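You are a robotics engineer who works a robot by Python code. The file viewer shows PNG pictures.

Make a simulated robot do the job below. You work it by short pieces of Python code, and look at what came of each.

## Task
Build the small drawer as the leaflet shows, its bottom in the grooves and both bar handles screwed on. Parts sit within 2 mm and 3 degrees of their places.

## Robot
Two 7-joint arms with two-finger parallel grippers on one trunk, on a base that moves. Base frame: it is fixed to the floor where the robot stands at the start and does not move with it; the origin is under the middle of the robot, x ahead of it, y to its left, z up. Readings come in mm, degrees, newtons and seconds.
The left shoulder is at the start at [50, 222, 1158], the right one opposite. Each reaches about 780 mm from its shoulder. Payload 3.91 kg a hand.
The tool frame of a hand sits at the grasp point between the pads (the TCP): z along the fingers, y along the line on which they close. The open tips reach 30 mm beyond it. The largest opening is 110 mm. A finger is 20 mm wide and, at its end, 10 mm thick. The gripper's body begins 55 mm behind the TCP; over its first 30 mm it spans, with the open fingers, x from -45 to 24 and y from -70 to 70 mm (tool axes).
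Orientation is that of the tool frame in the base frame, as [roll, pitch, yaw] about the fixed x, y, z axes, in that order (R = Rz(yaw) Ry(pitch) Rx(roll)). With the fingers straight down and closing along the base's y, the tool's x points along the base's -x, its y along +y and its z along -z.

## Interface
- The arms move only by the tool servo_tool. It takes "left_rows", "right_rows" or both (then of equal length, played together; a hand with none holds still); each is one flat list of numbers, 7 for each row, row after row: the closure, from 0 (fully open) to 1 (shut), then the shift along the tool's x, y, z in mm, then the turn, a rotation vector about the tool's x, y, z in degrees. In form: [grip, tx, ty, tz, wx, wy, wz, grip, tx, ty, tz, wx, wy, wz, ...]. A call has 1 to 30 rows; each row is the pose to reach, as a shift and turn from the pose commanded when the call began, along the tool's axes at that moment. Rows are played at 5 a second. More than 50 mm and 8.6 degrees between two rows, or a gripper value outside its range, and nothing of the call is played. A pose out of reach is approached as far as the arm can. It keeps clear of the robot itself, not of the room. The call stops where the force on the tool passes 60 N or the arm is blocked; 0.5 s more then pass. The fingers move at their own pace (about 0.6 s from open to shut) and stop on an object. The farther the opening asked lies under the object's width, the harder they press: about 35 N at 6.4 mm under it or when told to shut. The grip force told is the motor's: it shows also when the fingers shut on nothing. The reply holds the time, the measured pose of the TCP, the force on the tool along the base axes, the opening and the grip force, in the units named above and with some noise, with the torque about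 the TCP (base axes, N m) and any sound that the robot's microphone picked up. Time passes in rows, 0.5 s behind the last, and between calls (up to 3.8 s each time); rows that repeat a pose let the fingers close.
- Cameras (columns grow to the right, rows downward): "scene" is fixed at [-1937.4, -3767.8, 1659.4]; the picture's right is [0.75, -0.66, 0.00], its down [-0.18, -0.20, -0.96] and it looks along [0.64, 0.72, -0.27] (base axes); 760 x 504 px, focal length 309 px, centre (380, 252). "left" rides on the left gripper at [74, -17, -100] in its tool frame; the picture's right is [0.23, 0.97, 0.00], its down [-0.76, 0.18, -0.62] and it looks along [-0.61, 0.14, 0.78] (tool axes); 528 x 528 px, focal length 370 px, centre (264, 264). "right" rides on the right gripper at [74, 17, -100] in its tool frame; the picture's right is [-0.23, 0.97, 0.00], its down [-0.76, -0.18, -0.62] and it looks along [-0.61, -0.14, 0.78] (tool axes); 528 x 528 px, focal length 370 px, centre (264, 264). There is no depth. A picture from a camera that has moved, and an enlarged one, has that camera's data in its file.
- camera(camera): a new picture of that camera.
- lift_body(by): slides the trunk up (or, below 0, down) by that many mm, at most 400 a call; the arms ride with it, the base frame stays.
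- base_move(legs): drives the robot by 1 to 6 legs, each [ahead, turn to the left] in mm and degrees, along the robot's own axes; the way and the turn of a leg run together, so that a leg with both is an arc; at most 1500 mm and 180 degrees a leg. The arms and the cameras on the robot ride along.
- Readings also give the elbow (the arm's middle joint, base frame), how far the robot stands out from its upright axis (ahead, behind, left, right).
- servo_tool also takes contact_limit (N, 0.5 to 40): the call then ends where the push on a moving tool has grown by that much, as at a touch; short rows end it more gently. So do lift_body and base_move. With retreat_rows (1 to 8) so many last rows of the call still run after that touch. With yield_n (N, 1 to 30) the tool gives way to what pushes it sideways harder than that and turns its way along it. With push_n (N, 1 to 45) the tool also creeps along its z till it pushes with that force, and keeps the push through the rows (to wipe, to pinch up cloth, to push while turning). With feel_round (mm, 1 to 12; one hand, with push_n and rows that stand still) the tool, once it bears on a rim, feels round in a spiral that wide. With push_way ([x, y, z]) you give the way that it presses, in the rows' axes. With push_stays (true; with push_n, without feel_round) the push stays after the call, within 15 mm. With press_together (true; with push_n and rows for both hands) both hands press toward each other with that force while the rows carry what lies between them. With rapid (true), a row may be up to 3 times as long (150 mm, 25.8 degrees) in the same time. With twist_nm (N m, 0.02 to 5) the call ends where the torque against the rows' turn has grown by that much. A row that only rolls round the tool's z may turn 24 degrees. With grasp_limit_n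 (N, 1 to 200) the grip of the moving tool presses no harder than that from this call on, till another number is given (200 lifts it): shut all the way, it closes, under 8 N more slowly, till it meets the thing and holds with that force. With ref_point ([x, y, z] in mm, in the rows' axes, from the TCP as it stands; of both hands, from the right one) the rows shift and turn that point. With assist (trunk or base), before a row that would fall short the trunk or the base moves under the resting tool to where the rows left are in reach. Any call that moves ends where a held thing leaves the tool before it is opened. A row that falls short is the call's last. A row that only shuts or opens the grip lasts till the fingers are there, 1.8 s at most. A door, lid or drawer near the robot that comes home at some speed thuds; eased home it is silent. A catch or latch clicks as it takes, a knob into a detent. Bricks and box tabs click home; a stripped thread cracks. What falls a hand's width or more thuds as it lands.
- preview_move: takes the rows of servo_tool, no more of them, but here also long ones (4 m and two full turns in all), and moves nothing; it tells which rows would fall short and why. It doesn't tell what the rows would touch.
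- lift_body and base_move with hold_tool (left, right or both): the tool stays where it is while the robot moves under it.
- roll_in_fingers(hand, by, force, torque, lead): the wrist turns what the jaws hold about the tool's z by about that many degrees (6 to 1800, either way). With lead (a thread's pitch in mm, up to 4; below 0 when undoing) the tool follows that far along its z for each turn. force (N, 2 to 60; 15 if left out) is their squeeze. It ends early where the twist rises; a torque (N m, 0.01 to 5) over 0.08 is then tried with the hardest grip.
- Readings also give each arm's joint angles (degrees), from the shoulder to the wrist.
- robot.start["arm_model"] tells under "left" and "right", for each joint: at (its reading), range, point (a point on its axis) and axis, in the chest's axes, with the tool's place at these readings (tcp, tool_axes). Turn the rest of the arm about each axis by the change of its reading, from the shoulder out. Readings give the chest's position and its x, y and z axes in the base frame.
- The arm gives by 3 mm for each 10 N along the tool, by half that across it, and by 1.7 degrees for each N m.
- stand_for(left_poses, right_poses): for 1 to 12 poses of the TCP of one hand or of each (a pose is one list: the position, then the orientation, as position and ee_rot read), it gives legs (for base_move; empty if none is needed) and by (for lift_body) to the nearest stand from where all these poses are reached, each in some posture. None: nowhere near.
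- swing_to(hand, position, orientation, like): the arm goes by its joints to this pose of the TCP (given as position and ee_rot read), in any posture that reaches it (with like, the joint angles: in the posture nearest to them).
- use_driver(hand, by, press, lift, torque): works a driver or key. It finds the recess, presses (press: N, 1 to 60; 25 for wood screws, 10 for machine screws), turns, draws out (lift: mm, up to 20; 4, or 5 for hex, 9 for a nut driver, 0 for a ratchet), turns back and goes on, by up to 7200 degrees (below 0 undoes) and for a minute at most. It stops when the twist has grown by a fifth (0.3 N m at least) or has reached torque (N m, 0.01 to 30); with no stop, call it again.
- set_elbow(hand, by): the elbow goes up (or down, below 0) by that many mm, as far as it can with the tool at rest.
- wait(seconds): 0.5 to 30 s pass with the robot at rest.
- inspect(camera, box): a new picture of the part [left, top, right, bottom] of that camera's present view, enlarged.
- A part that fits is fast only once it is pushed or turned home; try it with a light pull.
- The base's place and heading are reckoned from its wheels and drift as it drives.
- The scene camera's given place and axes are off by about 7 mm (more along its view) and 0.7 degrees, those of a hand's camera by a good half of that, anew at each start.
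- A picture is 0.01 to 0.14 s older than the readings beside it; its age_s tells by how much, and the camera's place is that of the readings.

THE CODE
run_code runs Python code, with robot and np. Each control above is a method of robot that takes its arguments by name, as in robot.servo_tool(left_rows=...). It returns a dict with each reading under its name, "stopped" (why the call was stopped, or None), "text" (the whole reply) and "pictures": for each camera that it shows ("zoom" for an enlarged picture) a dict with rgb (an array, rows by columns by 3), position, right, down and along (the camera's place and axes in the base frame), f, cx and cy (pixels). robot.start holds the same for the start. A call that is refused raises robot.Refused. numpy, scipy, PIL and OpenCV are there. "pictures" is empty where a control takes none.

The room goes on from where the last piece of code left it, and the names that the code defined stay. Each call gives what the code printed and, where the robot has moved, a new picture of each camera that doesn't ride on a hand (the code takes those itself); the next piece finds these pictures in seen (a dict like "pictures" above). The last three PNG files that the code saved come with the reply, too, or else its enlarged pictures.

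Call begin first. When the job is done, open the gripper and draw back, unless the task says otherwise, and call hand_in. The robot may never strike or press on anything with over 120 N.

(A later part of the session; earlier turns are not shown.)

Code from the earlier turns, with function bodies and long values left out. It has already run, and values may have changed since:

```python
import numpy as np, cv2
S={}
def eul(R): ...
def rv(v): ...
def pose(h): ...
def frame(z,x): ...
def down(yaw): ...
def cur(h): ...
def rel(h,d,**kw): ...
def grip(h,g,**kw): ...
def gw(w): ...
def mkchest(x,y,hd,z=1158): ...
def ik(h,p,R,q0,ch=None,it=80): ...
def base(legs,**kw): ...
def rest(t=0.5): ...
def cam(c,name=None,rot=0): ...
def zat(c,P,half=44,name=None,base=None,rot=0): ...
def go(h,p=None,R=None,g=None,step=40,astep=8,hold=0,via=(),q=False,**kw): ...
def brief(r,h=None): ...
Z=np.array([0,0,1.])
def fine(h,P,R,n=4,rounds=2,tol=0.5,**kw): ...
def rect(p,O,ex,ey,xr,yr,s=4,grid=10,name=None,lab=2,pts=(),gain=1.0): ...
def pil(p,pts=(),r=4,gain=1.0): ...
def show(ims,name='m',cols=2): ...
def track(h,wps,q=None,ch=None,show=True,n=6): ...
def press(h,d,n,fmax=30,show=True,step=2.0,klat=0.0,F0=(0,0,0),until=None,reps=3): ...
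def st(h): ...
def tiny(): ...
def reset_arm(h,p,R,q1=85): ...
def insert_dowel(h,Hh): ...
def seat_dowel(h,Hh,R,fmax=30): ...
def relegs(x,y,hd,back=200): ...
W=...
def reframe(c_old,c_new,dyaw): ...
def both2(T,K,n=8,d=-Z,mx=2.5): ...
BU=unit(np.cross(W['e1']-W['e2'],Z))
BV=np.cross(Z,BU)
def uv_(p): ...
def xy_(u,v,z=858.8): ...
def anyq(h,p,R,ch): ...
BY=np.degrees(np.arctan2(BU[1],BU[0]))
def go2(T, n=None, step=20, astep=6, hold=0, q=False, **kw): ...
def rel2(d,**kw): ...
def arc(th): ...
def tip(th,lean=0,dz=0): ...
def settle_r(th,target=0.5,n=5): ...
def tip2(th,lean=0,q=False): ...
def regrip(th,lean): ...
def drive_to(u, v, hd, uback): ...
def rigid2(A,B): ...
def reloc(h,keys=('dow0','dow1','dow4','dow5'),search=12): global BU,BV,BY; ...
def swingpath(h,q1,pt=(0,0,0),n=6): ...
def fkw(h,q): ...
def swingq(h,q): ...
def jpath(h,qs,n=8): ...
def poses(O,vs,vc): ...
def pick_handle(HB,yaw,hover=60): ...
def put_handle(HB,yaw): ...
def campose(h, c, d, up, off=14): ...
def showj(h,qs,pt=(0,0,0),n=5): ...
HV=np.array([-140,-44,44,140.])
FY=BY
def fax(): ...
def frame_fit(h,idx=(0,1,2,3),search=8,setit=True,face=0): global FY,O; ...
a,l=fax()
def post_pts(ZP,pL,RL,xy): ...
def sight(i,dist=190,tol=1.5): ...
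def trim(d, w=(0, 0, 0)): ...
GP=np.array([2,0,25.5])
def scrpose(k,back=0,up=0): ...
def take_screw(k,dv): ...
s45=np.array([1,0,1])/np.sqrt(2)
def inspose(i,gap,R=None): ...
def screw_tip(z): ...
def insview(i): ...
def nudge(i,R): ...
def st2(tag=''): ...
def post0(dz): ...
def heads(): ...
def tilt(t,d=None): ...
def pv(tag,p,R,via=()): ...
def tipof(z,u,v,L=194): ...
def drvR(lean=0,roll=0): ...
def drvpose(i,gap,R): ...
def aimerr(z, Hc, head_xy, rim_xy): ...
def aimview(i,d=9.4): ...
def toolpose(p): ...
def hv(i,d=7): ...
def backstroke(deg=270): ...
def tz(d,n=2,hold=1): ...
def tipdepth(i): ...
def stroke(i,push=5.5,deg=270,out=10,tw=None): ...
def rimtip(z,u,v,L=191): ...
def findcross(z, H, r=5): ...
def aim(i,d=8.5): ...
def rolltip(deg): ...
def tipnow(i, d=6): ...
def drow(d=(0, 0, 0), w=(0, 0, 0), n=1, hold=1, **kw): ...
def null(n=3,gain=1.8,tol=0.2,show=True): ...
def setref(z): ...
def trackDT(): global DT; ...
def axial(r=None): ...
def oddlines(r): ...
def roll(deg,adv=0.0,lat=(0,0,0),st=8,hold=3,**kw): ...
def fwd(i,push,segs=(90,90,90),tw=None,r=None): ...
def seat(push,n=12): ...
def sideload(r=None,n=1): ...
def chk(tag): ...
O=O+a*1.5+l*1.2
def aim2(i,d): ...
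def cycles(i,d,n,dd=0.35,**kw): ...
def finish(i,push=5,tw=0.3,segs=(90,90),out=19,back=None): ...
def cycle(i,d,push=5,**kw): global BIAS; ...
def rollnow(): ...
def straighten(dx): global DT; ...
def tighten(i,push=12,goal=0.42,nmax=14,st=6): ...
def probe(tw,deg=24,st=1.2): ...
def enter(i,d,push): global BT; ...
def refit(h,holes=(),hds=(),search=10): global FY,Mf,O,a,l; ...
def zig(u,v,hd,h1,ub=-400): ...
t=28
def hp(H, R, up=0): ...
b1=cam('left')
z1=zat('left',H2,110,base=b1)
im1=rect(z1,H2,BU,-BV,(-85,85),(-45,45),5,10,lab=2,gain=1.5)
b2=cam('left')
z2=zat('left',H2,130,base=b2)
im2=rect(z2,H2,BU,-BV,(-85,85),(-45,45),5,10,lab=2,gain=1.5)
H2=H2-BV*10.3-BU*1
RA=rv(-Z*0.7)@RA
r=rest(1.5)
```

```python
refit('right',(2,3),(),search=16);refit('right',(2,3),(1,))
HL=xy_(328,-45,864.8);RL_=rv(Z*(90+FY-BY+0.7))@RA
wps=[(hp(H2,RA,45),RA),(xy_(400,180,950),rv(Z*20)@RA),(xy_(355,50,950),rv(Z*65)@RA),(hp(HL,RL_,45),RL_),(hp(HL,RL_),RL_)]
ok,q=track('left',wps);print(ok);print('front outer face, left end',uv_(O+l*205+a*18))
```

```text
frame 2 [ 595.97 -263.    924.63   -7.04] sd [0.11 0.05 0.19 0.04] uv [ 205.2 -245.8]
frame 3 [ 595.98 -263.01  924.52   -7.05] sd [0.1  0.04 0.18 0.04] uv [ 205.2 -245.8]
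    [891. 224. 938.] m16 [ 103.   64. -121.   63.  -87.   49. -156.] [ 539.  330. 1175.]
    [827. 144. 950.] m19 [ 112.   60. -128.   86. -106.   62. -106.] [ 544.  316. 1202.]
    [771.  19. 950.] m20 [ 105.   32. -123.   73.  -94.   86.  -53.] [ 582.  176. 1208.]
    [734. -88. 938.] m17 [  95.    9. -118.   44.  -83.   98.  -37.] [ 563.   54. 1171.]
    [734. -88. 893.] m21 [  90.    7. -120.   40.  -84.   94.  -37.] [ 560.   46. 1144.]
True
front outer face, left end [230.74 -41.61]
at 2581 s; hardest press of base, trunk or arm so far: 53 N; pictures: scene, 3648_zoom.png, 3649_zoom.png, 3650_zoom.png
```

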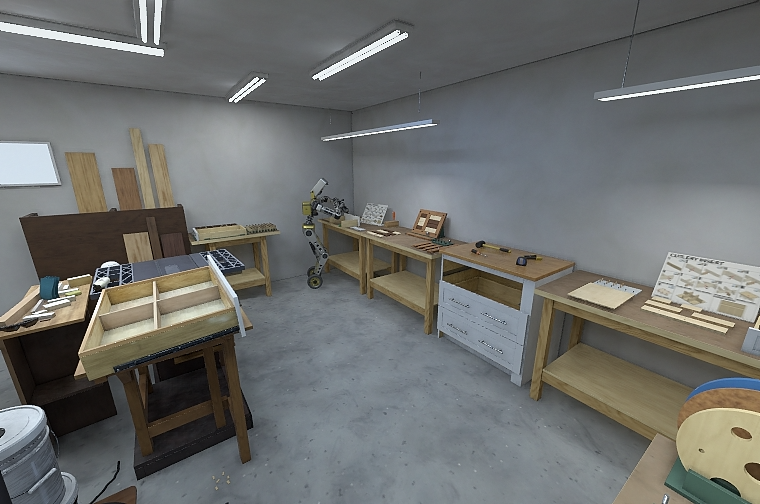

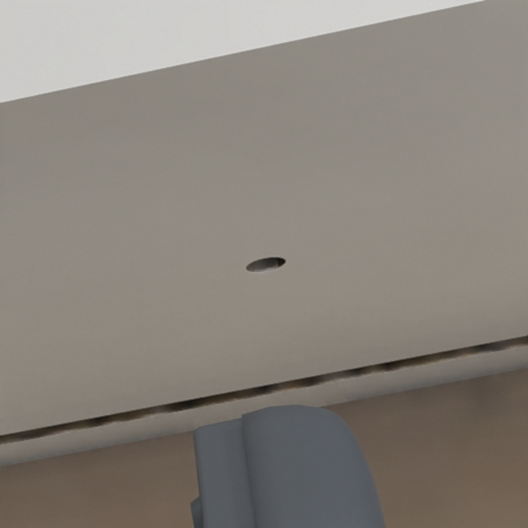

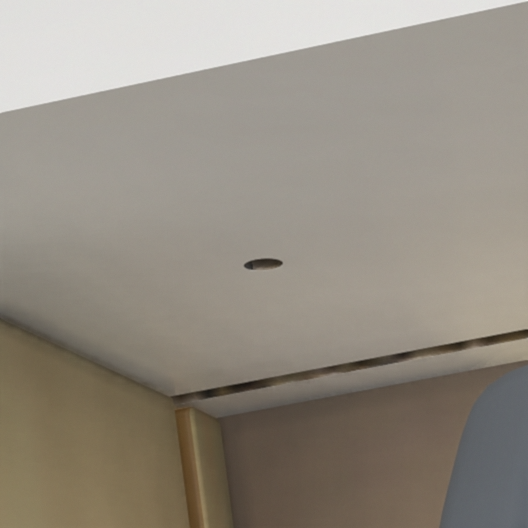

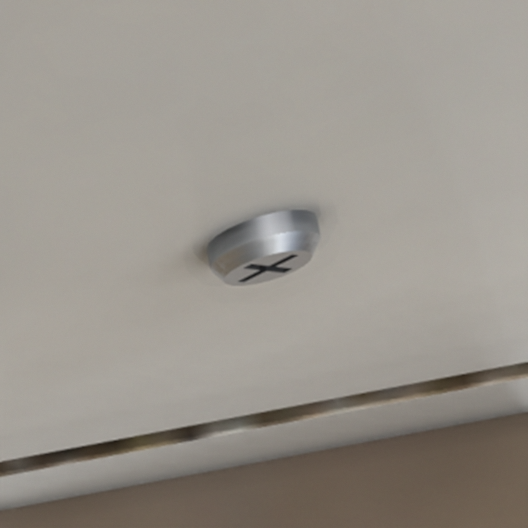

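```python
go('left',*wps[3],via=wps[:3],step=18,astep=5);rest();b=cam('left');assert S['left_grasp_force']>30 and S['left_gripper_width']>10
r=go('left',hp(HL,RL_,8),RL_,step=8,contact_limit=3,q=True)
r=go('left',hp(HL,RL_,-4),RL_,step=1.5,contact_limit=2.5)
rel('left',Z*0.7,q=True);grip('left',gw(24),q=True);rel('left',Z*45,q=True,step=10)
R=down(FY-90);go('left',HL+Z*110-l*10,R,q=True,step=15)
rest();b2=cam('left');show([b,b2])
```

```text
L [731.3, -87.9, 935.7] [179.6, 28.2, -97.6] F [-0.9, -0.7, -1.2] T [0.0, 0.0, 0.01] w 10.9 g 35.1
L [732.6, -88.0, 892.0] [179.7, 27.9, -97.3] F [-0.7, 0.8, 0.9] T [-0.07, 0.01, 0.0] w 10.9 g 34.9
   >> stopped in row 7 (left hand): the force on the tool changed by as much as was asked; the commanded pose now lies on the row's line, as far along as the tool got
at 2595 s; hardest press of base, trunk or arm so far: 53 N; pictures: scene, m.png
```

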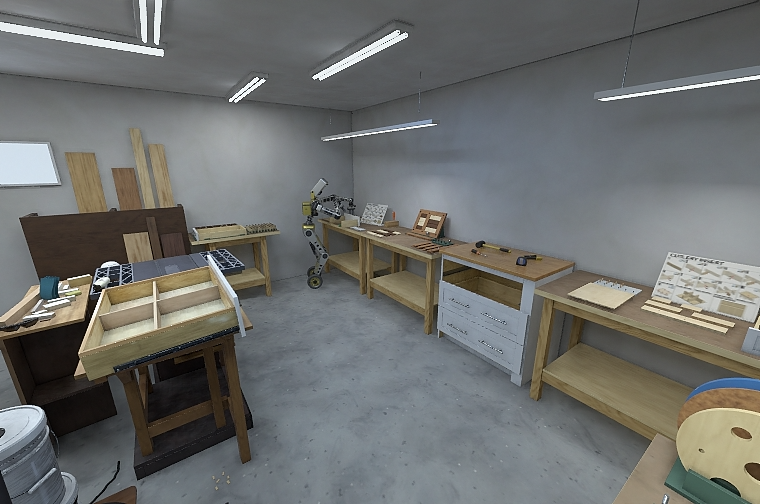

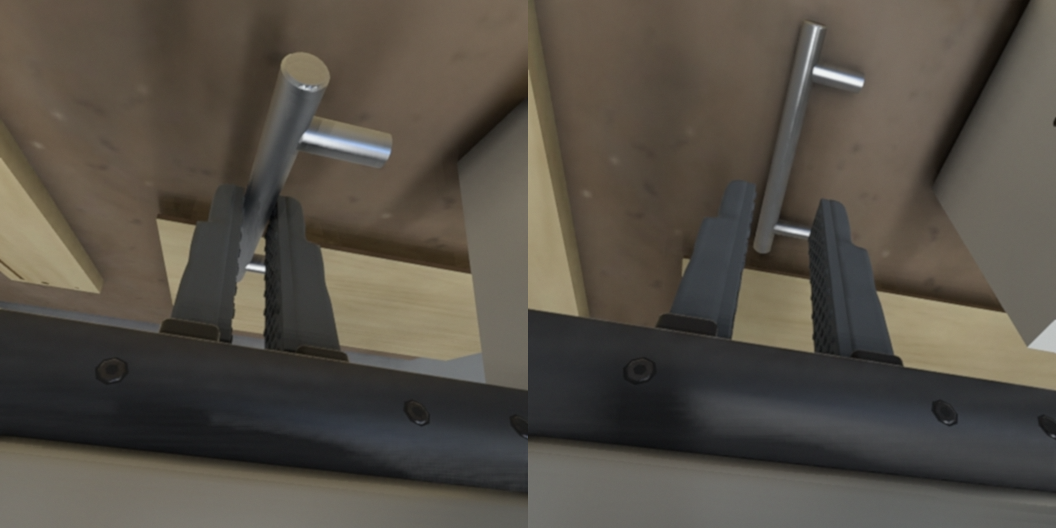

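```python
z2=zat('left',HL,135,base=b2)
show([rect(z2,HL,-l,-a,(-80,80),(-15,40),9,5,lab=2,gain=1.5)]);p,R=toolpose(z2);print(p-cur('left')[0])
```

```text
[-2.14  0.9   0.08]
at 2595 s; hardest press of base, trunk or arm so far: 53 N; pictures: m.png
```

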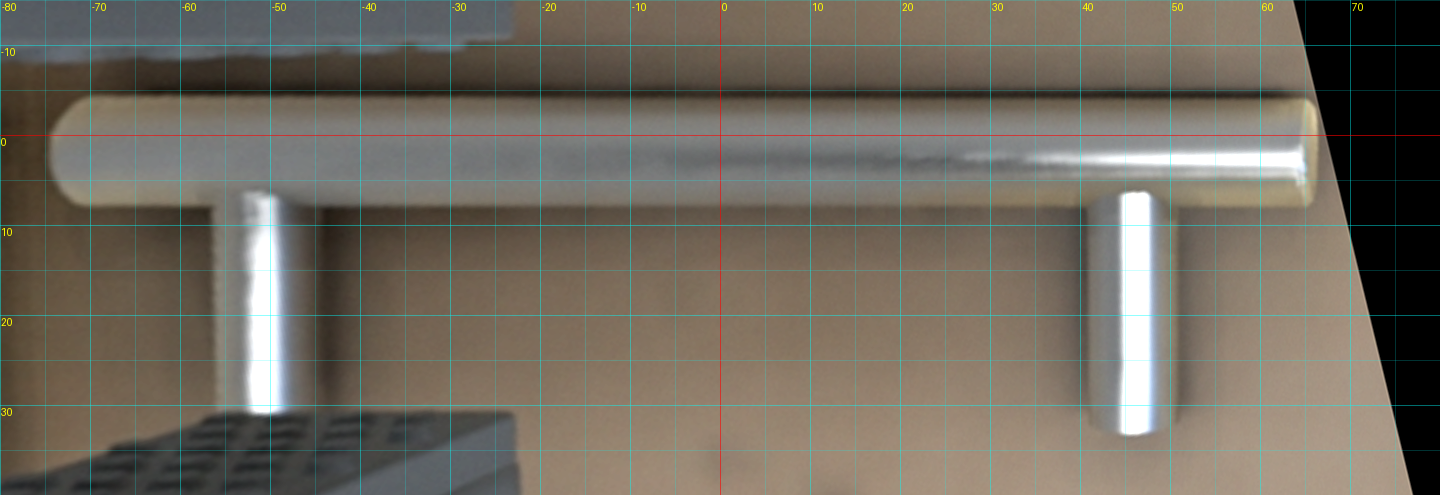

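```python
HB=HL+l*1.6-a*0.3
pick_handle(HB,FY-90)
rest();b=cam('left');p,R=toolpose(b);z=zat('left',p+R[:,2]*26+R[:,0]*30,140,base=b)
show([b,rect(z,p+R[:,2]*25.5,-R[:,0],R[:,1],(-75,20),(-15,40),9,5,lab=2,gain=1.5)])
```

```text
fine left last err [-0.38  0.58  0.17] 0.37 deg
tip z 858.2 [-0.4, -1.2, 1.0]
L [735.1, -70.8, 890.5] [179.9, -0.1, -97.4] F [-0.2, -0.5, 0.6] T [0.0, -0.04, 0.01] w 10.7 g 35.5
L [737.2, -71.9, 902.5] [180.0, -0.1, -97.2] F [0.9, 1.4, -1.1] T [0.0, -0.03, 0.04] w 10.7 g 34.3
at 2611 s; hardest press of base, trunk or arm so far: 53 N; pictures: scene, m.png
```

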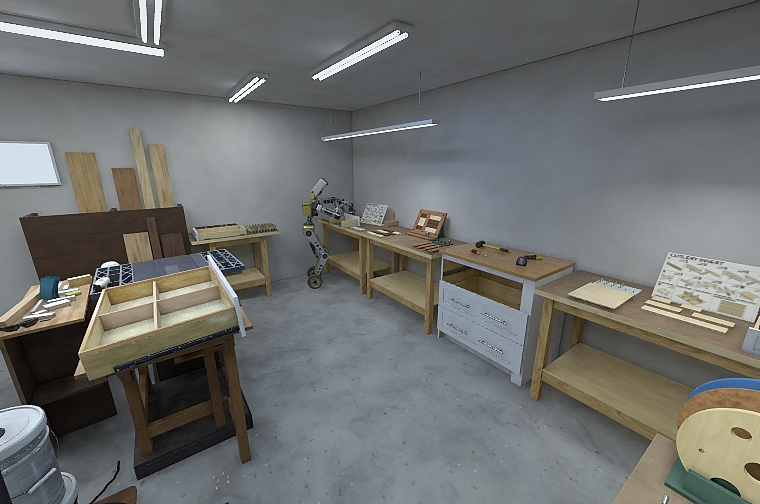

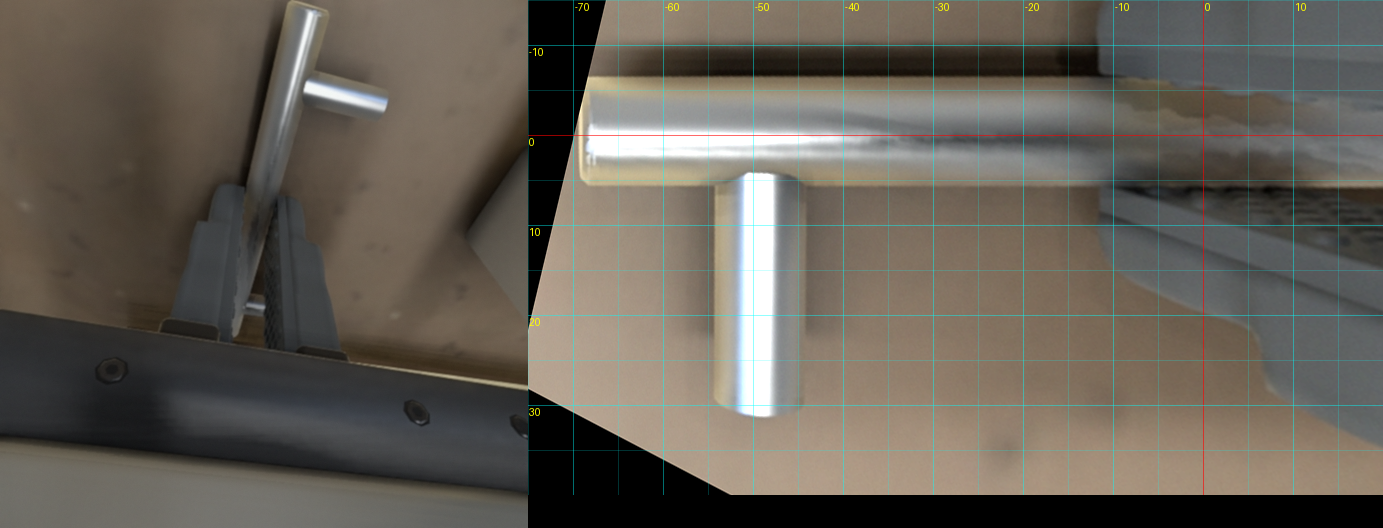

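```python
HT=np.array([1.3,30.3,26.0])
def holdpose(gap,lc=92):
    R=rv(l*1.8)@down(FY-90);return O+l*lc+a*(18+gap)-R@HT,R
P,R=holdpose(16)
go('left',P,R,via=[(cur('left')[0]+Z*45,cur('left')[1])],q=True,step=15)
x0,y0,h0=S['robot x, y, heading']
for d in (50,60,70):
    ch=mkchest(x0-d*np.cos(np.radians(h0)),y0-d*np.sin(np.radians(h0)),h0,1150);q,ok,el=ik('left',*holdpose(16),S['left_joint angles'],ch);print(d,ok,q.round(0),el.round(0))
```

```text
50 True [  93.    3. -104.   33.  -75.   86.  -40.] [ 504.   51. 1160.]
60 True [  92.   -2. -104.   21.  -75.   88.  -46.] [ 481.   32. 1153.]
70 False [  91.   -5. -104.   16.  -75.   88.  -49.] [ 443.   -0. 1141.]
at 2613 s; hardest press of base, trunk or arm so far: 53 N; pictures: scene
```

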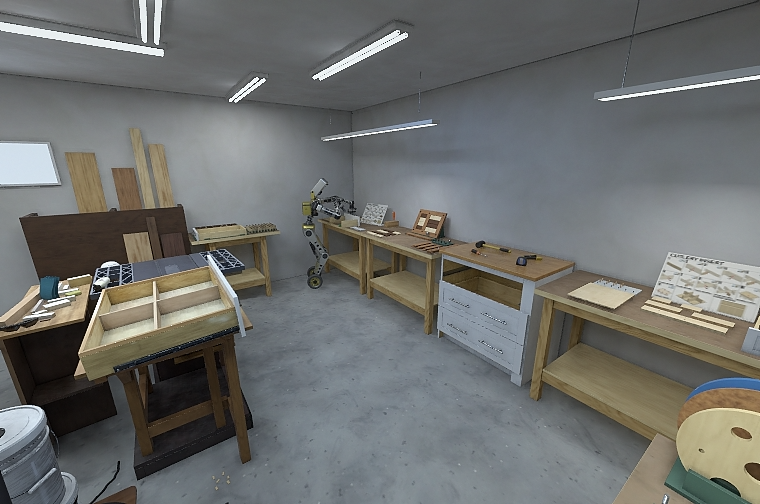

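```python
go('left',*holdpose(10),q=True)
r=base([[0,-2],[-58,0]],hold_tool='left');print(uv_(r['robot x, y, heading'][:2]),r['left_joint angles'])
refit('right',(2,3),(1,),search=12)
H=O+l*HV[2]
for i in (2,3):
    P,R=campose('right',O+l*HV[i]-a*190,a,-Z,14);print(i,uv_(P),P[2],eul(R))
print(cur('right'),S['right_joint angles'])
```

```text
L [668.0, -177.5, 950.0] [178.2, -0.2, -97.4] F [0.3, 0.5, -1.1] T [-0.02, 0.03, 0.0] w 10.7 g 34.7
R [471.2, -179.4, 1058.6] [-179.9, -41.6, -7.6] F [-0.7, -0.2, -0.7] T [-0.02, -0.04, -0.03] w 21.5 g 0.1
base [92.2, 27.2, -30.3] [90.9, 26.7, 1150.2] [672.0, 293.0, 312.0, 333.0]
[-321.71   -0.15] [93.7, 7.8, -104.1, 38.9, -75.7, 85.4, -37.3]
frame 3 [ 594.78 -262.87  925.09   -7.17] sd [0.13 0.04 0.18 0.04] uv [ 204.  -245.8]
2 [ 130.06 -215.89] 972.6965415534532 [-180.     76.    172.83]
3 [ 133.77 -119.96] 972.6965415534532 [-180.     76.    172.83]
(array([ 471.7, -180.5, 1058.9]), array([[ 0.74, -0.13,  0.66],
       [-0.1 , -0.99, -0.09],
       [ 0.66, -0.  , -0.75]])) [62.5, 11.2, -53.3, 119.8, 36.1, -108.0, -128.2]
at 2617 s; hardest press of base, trunk or arm so far: 53 N; pictures: scene, 3694_zoom.png, 3695_zoom.png, 3696_zoom.png
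```

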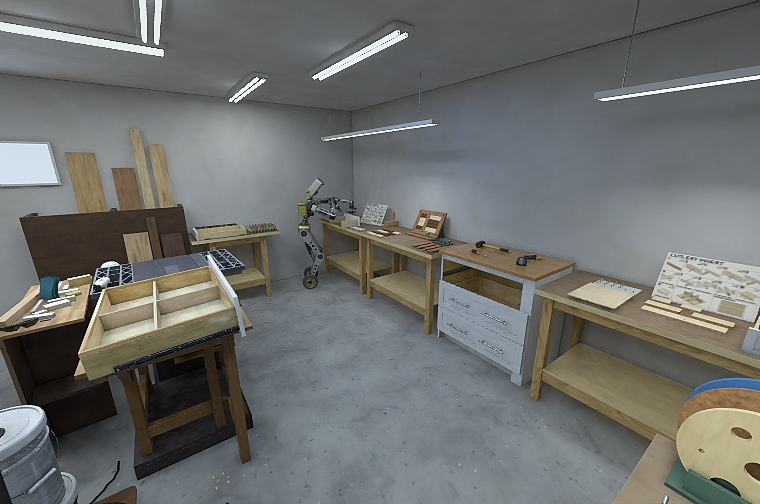

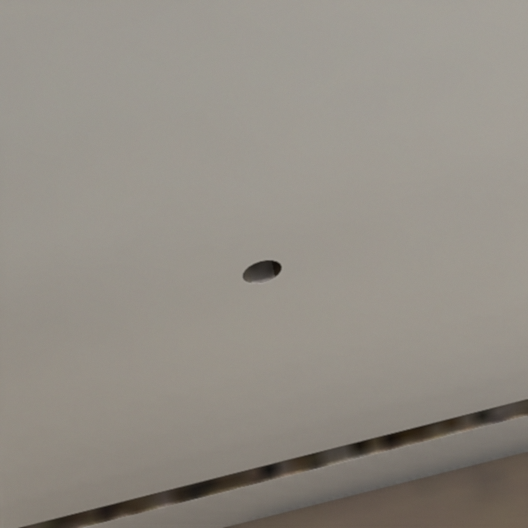

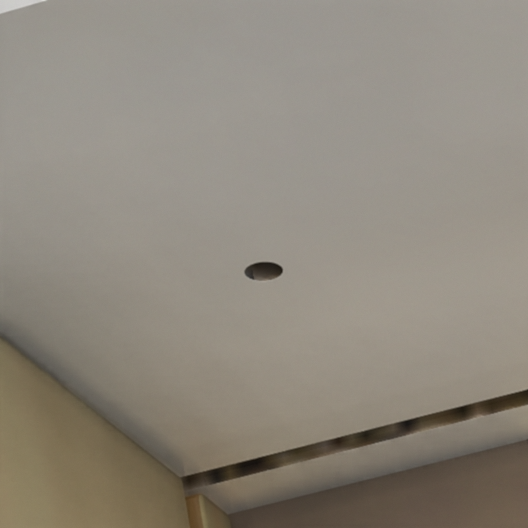

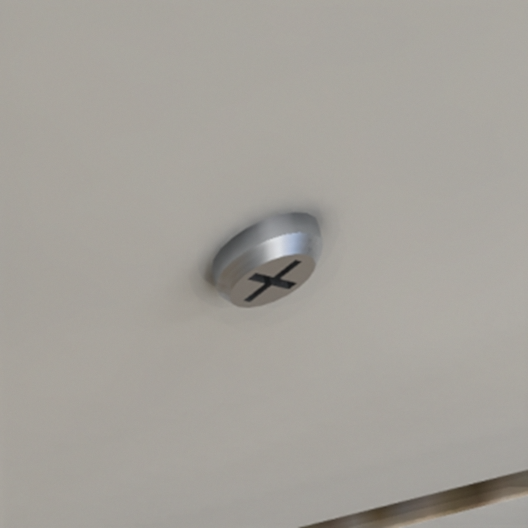

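```python
P2,RS=campose('right',O+l*HV[2]-a*190,a,-Z,14)
Pm=xy_(95,-216,1085)
wps=[(Pm,tilt(35)),(Pm,tilt(30)@rv([0,0,60])),(Pm,tilt(25)@rv([0,0,120])),(Pm,tilt(20)@rv([0,0,179])),(P2+Z*50,RS),(P2,RS)]
ok,q=track('right',wps);print(ok)
if ok:
    go('right',*wps[1],via=wps[:1],q=True);go('right',*wps[3],via=wps[2:3],q=True);go('right',*wps[5],via=wps[4:5],q=True,step=20)
    fine('left',*holdpose(1.5),n=3,contact_limit=3)
    show([sight(2),sight(3)]);print(S['left_force'],S['right_elbow'])
```

```text
[ 489. -224. 1085.] m20 [  61.   20.  -51.  123.   30.  -95. -133.] [ 201. -394. 1022.]
    [ 489. -224. 1085.] m17 [ 45.   8. -38. 125.  14. -98. -90.] [ 199. -329.  953.]
    [ 489. -224. 1085.] m14 [ 30.  -9. -27. 127.  -2. -94. -53.] [ 192. -224.  906.]
    [ 489. -224. 1085.] m0 [ 20. -23. -21. 129.  -9. -85. -11.] [ 179. -140.  901.]
    [ 524. -227. 1023.] m3 [ 11. -18. -21. 120.  -5. -60.  -9.] [ 134. -141.  878.]
    [ 524. -227.  973.] m8 [  5. -15. -21. 116.  -4. -50.  -9.] [ 103. -142.  867.]
True
fine left last err [-0.63 -1.12  0.14] 0.27 deg
hole 2 seen at [ 0.    0.33 -0.42] view slope [100.     0.07   0.02]
hole 3 seen at [ 0.    0.39 -0.39] view slope [100.    -0.11  -0.36]
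[0.1, 0.0, -1.2] [124.8, -203.6, 871.4]
at 2639 s; hardest press of base, trunk or arm so far: 53 N; pictures: scene, m.png
```

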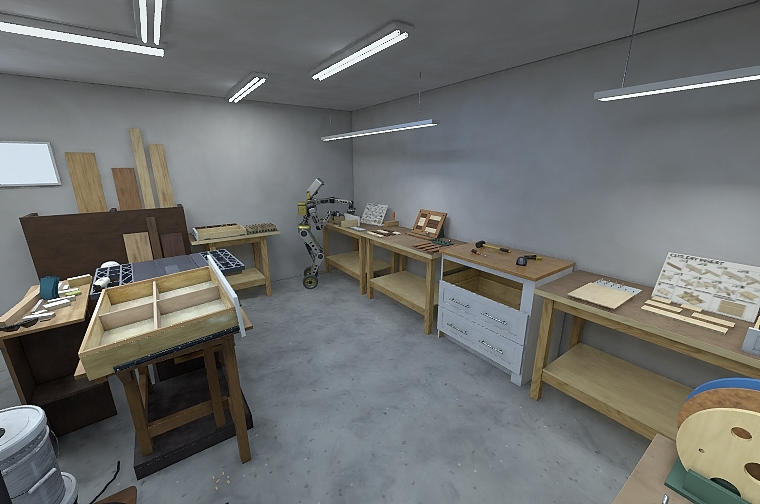

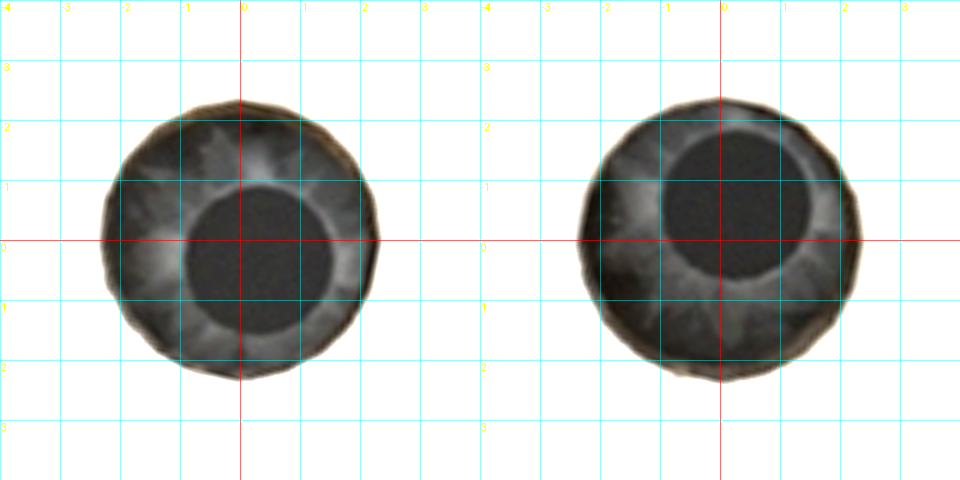

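```python
trim(l*0.32-Z*0.12,-a*0.57)
r=rest(1);FL0=np.array(r['left_mean force'])
log=press('left',-a,7,fmax=1.3,step=0.6,F0=FL0)
r=rest(1);print(np.array(r['left_mean force'])-FL0,r['left_torque'])
zl=zat('left',O+l*HV[2]+a*19,60)
show([sight(3),sight(2),pil(zl,gain=1.3)],cols=3)
```

```text
0 [ 657.6 -174.7  950.2] adv -0.0 F [ 0.07 -0.52 -0.19] T [0.0, -0.01, -0.02] w 10.7 
   1 [ 656.9 -174.4  951.3] adv 0.7 F [ 3.27 -1.12  1.31] T [0.03, -0.09, 0.04] w 10.7 
[3.06 0.06 0.53] [-0.02, -0.04, 0.03]
hole 3 seen at [ 0.   -0.73  1.32] view slope [99.99 -1.    0.6 ]
hole 2 seen at [-0.    0.82  0.22] view slope [100.    -0.21  -0.16]
at 2647 s; hardest press of base, trunk or arm so far: 53 N; pictures: scene, m.png
```

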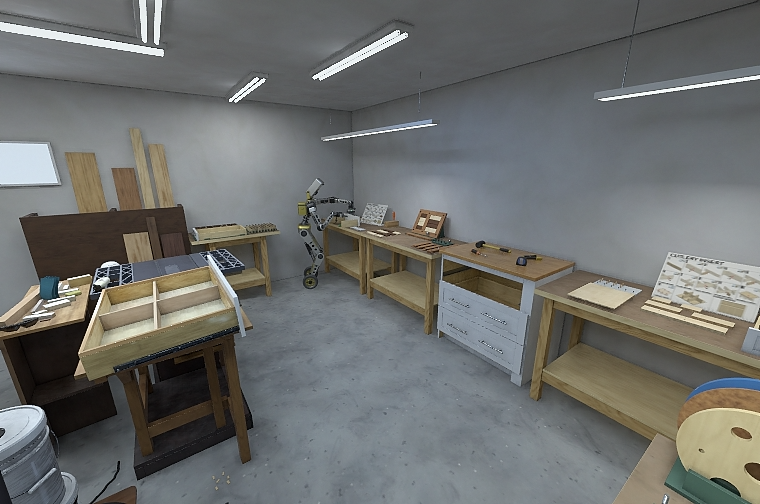

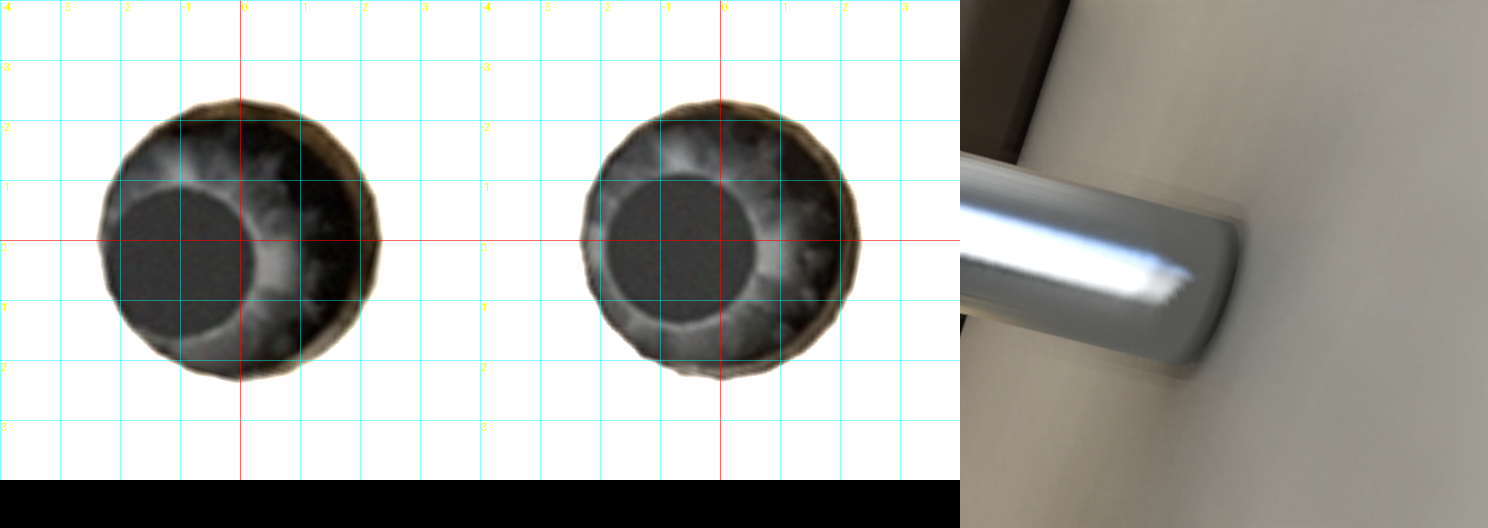

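```python
trim(a*0.55-l*0.6+Z*0.2)
r=rest(1);print(np.array(r['left_mean force'])-FL0,r['left_torque'])
show([sight(2),sight(3)],cols=3);r=rest(1);print(np.array(r['left_mean force'])-FL0,r['left_torque'])
```

```text
[ 2.1   0.44 -0.03] [0.03, -0.08, 0.04]
hole 2 seen at [-0.    0.56  1.14] view slope [100.    -0.4    0.87]
hole 3 seen at [-0.    0.88  0.94] view slope [100.     0.47   0.51]
[0.29 0.08 0.21] [-0.01, 0.0, -0.01]
at 2653 s; hardest press of base, trunk or arm so far: 53 N; pictures: scene, m.png
```

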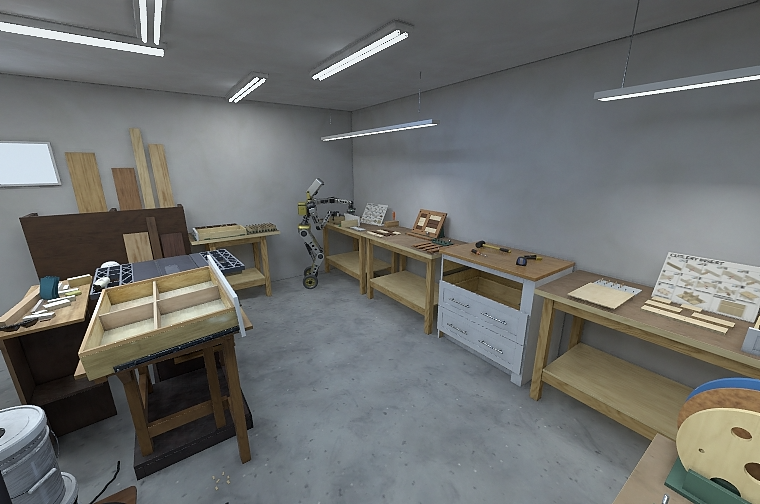

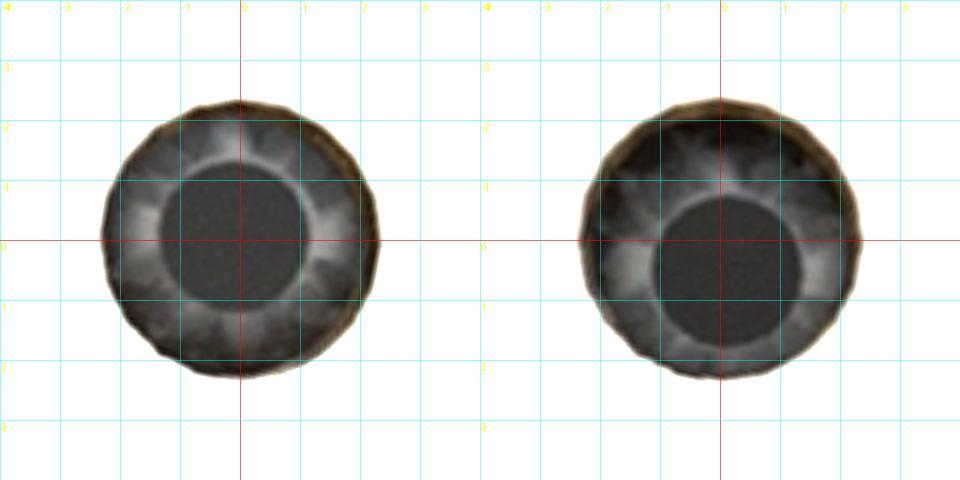

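```python
trim(Z*0.1,a*0.33);O=O+l*0.5+Z*0.5
wps=[(P2+Z*50,RS),(Pm,tilt(20)@rv([0,0,179])),(Pm,tilt(25)@rv([0,0,120])),(Pm,tilt(30)@rv([0,0,60])),(Pm,tilt(35))]
P3=cur('right')[0]
go('right',*wps[1],via=[(P3+Z*50,RS)],q=True,step=20);go('right',*wps[3],via=wps[2:3],q=True);go('right',*wps[4],q=True)
print(S['right_joint angles'])
RP=frame(BU-Z,-BU-Z);Rm=RP@rv([0,0,-90])
wps=[(xy_(90,-400,1060),Rm),(scrpose('scr3',20,70),RP),(scrpose('scr3'),RP),(scrpose('scr2'),RP)]
print(track('right',wps))
```

```text
[83.1, 30.5, -73.5, 123.3, 41.6, -81.6, -113.8]
    [ 468. -407. 1060.] m21 [ 64.  48. -48. 108.  61. -75. -66.] [  84. -472. 1072.]
    [ 397. -591.  989.] m37 [ 45.  59. -30.  85.  78. -63. -15.] [   7. -471. 1049.]
    [ 411. -592.  905.] m57 [ 39.  54. -32.  78.  75. -53. -21.] [  17. -458. 1018.]
    [ 408. -632.  905.] m60 [ 44.  52. -32.  67.  80. -55. -31.] [  35. -460. 1022.]
(np.True_, array([ 43.74,  51.62, -31.64,  67.17,  79.78, -55.37, -31.4 ]))
at 2661 s; hardest press of base, trunk or arm so far: 53 N; pictures: scene
```

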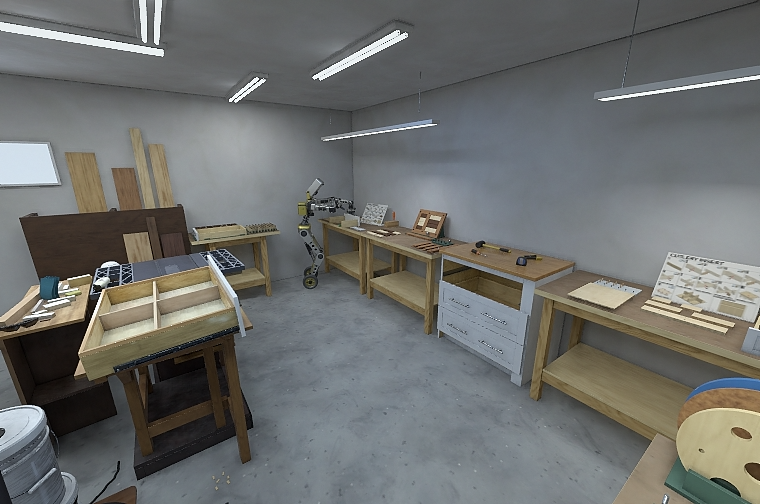

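```python
go('right',xy_(75,-600,1010),frame(BU*0.45-Z,-BU),via=[(xy_(90,-400,1060),Rm)],q=True,step=30,g=gw(22))
Okeep=O.copy();W['O']=O.copy()
reloc('right',search=16);reloc('right');print('uv of frame now',uv_(O),BY)
rest();b=cam('right');show([pil(b,[W[k] for k in ('scr3','scr2','scr1','scr0','dow2','dow3')])])
```

```text
reloc 4 [-4.22 -6.41] -0.56 deg res 0.79
reloc 4 [ 0.02 -0.02] -0.01 deg res 0.83
uv of frame now [ 203.97 -237.51] -5.519357493917068
at 2668 s; hardest press of base, trunk or arm so far: 53 N; pictures: scene, m.png
```

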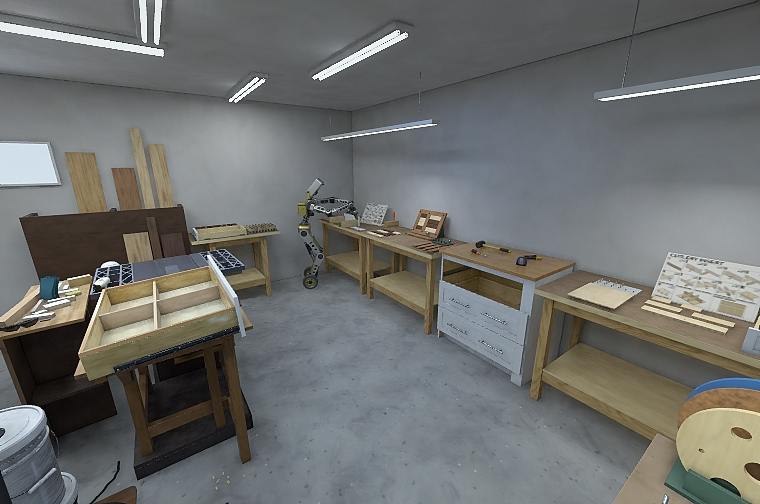

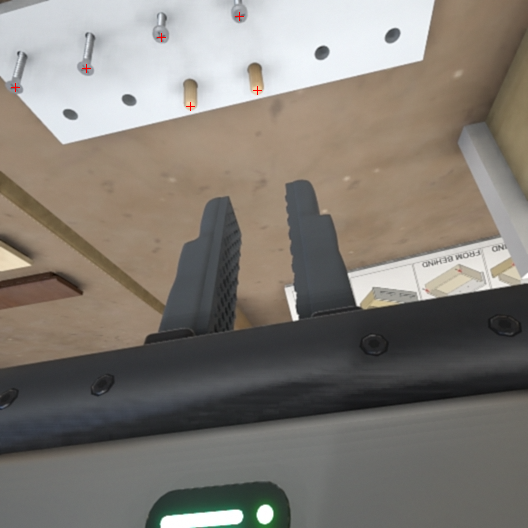

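```python
rel('right',-BU*25,q=True);rest();b=cam('right');ims=[]
for k in ('scr3','scr2'):
    z=zat('right',W[k],40,base=b);ims.append(rect(z,W[k],-BV,-BU,(-8,8),(-8,8),22,1,lab=2))
print('picture - cmd',toolpose(b)[0]-cur('right')[0])
RP=frame(BU-Z,-BU-Z);Rm=RP@rv([0,0,-90])
go('right',scrpose('scr3',30,30),RP,q=True,step=25)
fine('right',scrpose('scr3',30),RP,n=3)
rest();Hc=W['scr3'];b=cam('right');z=zat('right',Hc,60,base=b)
pt,Rt=toolpose(z);print('line v offset', BV@(pt+Rt@GP-Hc))
show(ims+[rect(z,Hc,-BV,-BU,(-8,8),(-8,8),22,1,lab=2)],cols=3)
```

```text
picture - cmd [-0.58  0.73 -0.73]
fine right last err [-1.16 -0.77 -0.43] 0.21 deg
line v offset 1.2715582044139502
at 2679 s; hardest press of base, trunk or arm so far: 53 N; pictures: scene, m.png
```

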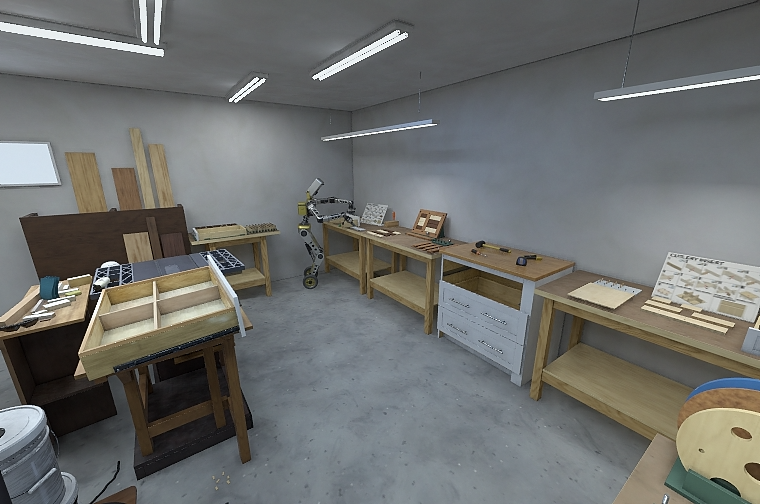

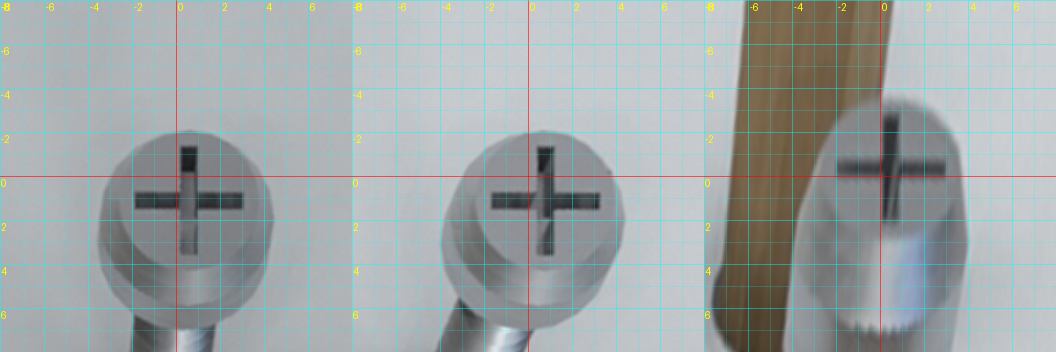

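```python
W['scr2']=W['scr2']-BV*1.6-BU*0.4;W['scr3']=W['scr3']-BU*0.4
ims=take_screw('scr3',-1.5)
z=zat('right',pose('right')[0]+pose('right')[1]@GP-Z*12,60)
show([ims[1],screw_tip(z)],cols=3)
```

```text
R [406.4, -599.3, 902.9] [-179.6, 44.7, 174.4] F [0.4, 0.7, 0.4] T [0.01, -0.01, 0.01] w 21.5 g 0.0
R [406.2, -599.4, 903.0] [-179.5, 44.9, 174.6] F [-0.1, -0.9, 0.1] T [0.02, 0.01, -0.02] w 6.5 g 34.8
R [406.5, -597.8, 917.8] [-179.5, 45.0, 174.6] F [0.8, -0.1, 0.9] T [0.0, 0.0, 0.0] w 6.5 g 34.8
R [405.4, -599.4, 944.8] [-179.4, 44.9, 174.6] F [1.0, -0.1, 0.0] T [-0.01, -0.04, 0.01] w 6.5 g 34.5
at 2685 s; hardest press of base, trunk or arm so far: 53 N; pictures: scene, m.png
```

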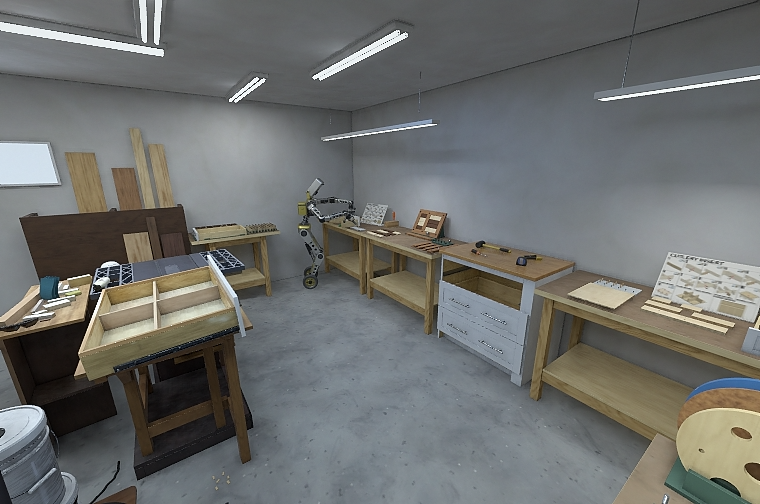

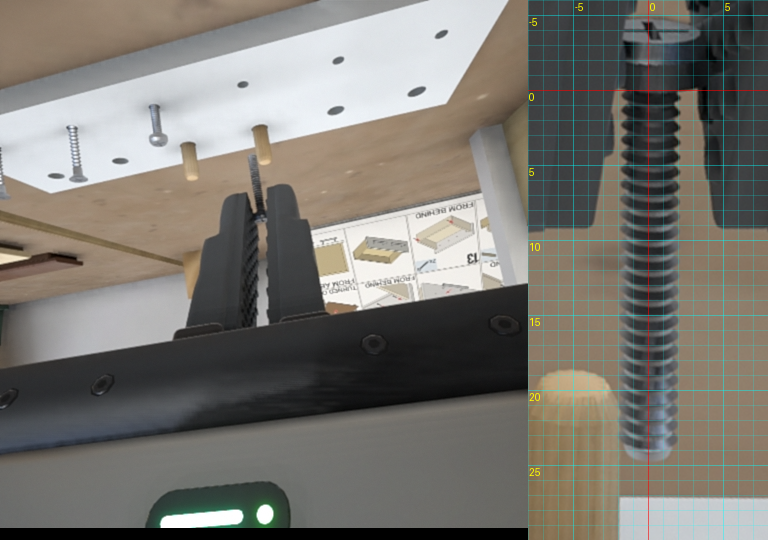

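```python
TIP=GP+s45*24.3+np.array([0,0.1,0]);RI=frame(a-Z,a+Z)
def carry(i,k,R):
    wps=[(scrpose(k,20,70),RP),(xy_(90,-400,1050),Rm),(inspose(i,70,R)+50*Z,R),(inspose(i,30,R)+15*Z,R),(inspose(i,-15,R),R)]
    ok,q=track('right',wps);assert ok
    go('right',*wps[2],via=wps[:2],q=True)
    go('right',*wps[3],step=10,contact_limit=5,q=True)
    go('right',inspose(i,12,R),R,step=6,contact_limit=4,q=True)
    fine('right',inspose(i,4,R)+0.3*Z,R,n=3)
    rest();show(insview(i),cols=3);print(S['right_force'],S['left_force'])
carry(2,'scr3',RI)
```

```text
[ 393. -598.  989.] m50 [ 43.  58. -25.  85.  76. -65. -17.] [   8. -468. 1042.]
    [ 466. -413. 1050.] m35 [ 61.  48. -45. 109.  59. -75. -67.] [  81. -470. 1060.]
    [ 487. -204.  992.] m25 [  73.   26.  -78.  119.   38.  -82. -114.] [ 195. -423. 1074.]
    [ 527. -209.  957.] m36 [  71.   23.  -80.  108.   34.  -75. -117.] [ 205. -409. 1060.]
    [ 572. -215.  942.] m41 [  71.   18.  -81.   96.   35.  -69. -121.] [ 224. -391. 1058.]
fine right last err [-0.31  0.39  0.03] 0.38 deg
hole seen at [-0.   -0.85  0.84] model tip - seen hole (a, picture right, up): [-4.11 -0.26 -1.56]
[-0.8, 0.1, 0.4] [-0.1, 0.2, -1.4]
at 2703 s; hardest press of base, trunk or arm so far: 53 N; pictures: scene, m.png
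```

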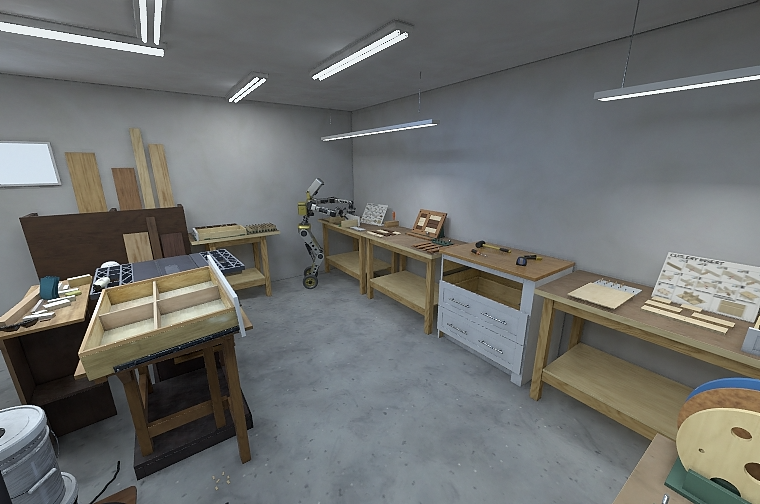

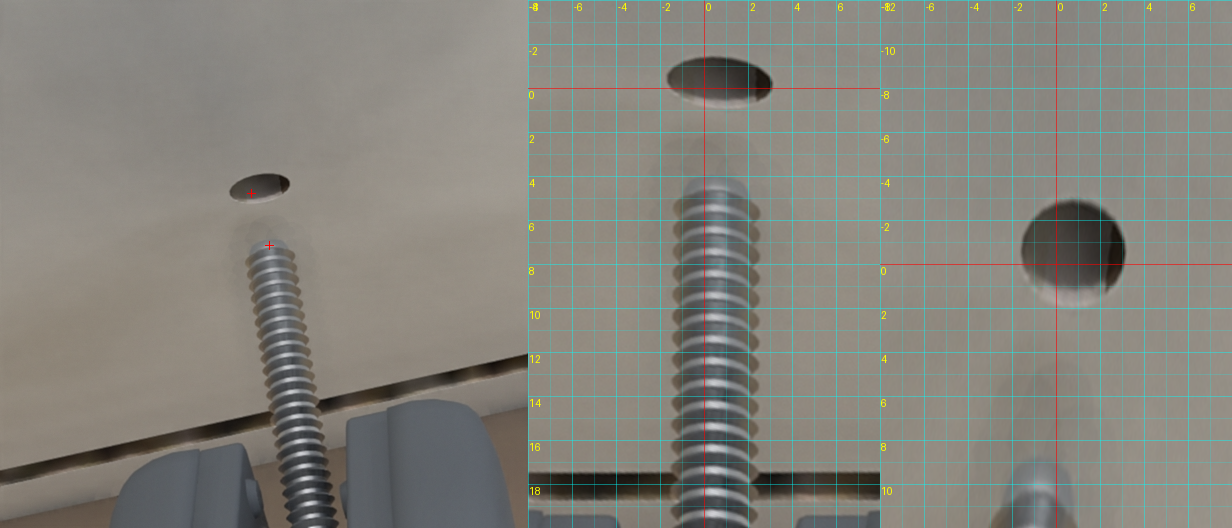

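```python
r=rest(0.8);F0=np.array(r['right_mean force'])
rel('right',Z*0.3-l*0.1,q=True)
log=press('right',a,8,fmax=2.2,step=1.0,F0=F0,show=False);print(np.round(log,1).tolist())
rest();show(insview(2),cols=3);print(S['right_force'],S['left_force'])
```

```text
[[-1.0, -0.1], [-1.0, -0.1], [1.8, -0.1], [2.8, 0.6], [4.7, 0.2], [4.5, -0.8], [4.9, 2.0], [7.3, -0.3]]
hole seen at [ 0.   -0.03  4.27] model tip - seen hole (a, picture right, up): [ 5.67 -0.09 -4.45]
[0.5, -0.5, -0.2] [1.7, -0.4, -2.2]
at 2710 s; hardest press of base, trunk or arm so far: 53 N; pictures: scene, m.png
```

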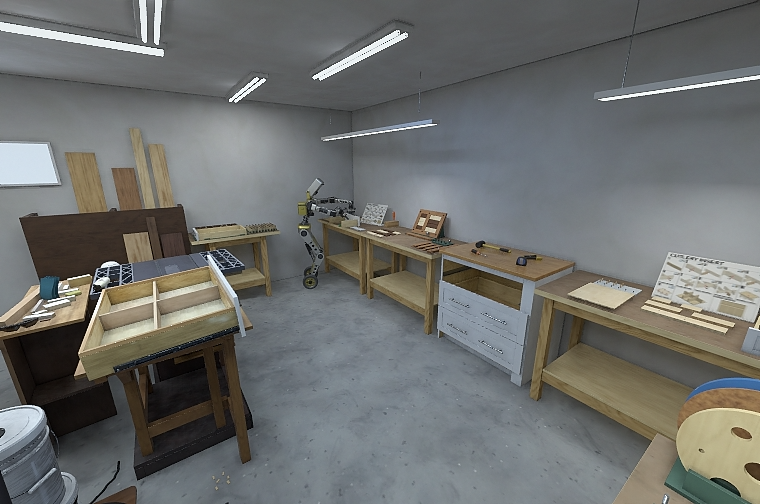

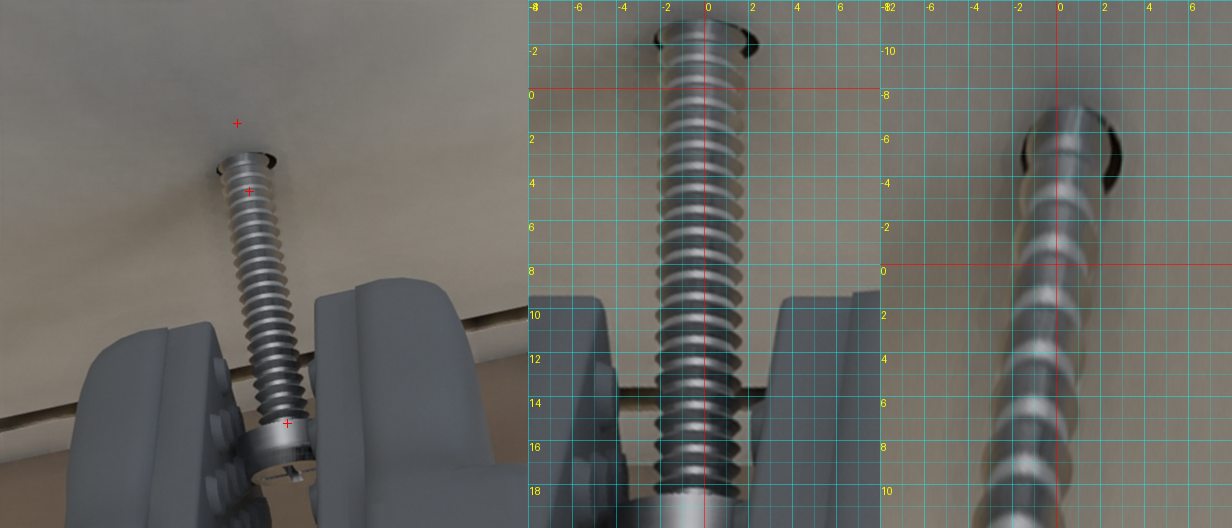

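```python
log=press('right',a-Z*0.02-l*0.02,7,fmax=2.5,step=1.4,F0=F0,klat=0.15,show=False);print(np.round(log,1).tolist())
rest();im0=insview(2)[1]
def nudge(i,R,fm=1.8):
    grip('right',gw(16),q=True);rel('right',-a*26,q=True,step=8,hold=1)
    up=np.cross(R[:,1],a);up*=np.sign(up[2])
    grip('right',1.0,q=True);rel('right',-up*1.3+a*11,q=True,step=4,hold=1)
    r=rest(0.8);F0=np.array(r['right_mean force'])
    log=press('right',a,14,fmax=fm,step=1.1,F0=F0,show=False);print(np.round(log,1).tolist())
    print('left',S['left_force'])
    rel('right',-a*18,q=True,step=6,hold=1)
    rest();return insview(i)
if log[-1][1]<2.5: show([im0]+nudge(2,RI),cols=4)
else: show([im0])
```

```text
[[0.6, -0.1], [2.3, 1.2], [3.3, 0.4], [5.4, 0.2], [6.5, 0.6], [8.3, -0.5], [9.7, -0.4]]
[[0.5, 0.5], [2.2, -0.4], [2.3, 0.5], [3.9, 0.5], [4.9, -0.8], [6.9, 0.4], [6.7, -0.3], [8.2, 0.5], [8.7, 2.2]]
left [2.2, 0.1, -1.1]
hole seen at [ 0.   -0.45  1.  ] model tip - seen hole (a, picture right, up): [-8.26  0.92 -1.81]
at 2728 s; hardest press of base, trunk or arm so far: 53 N; pictures: scene, m.png
```

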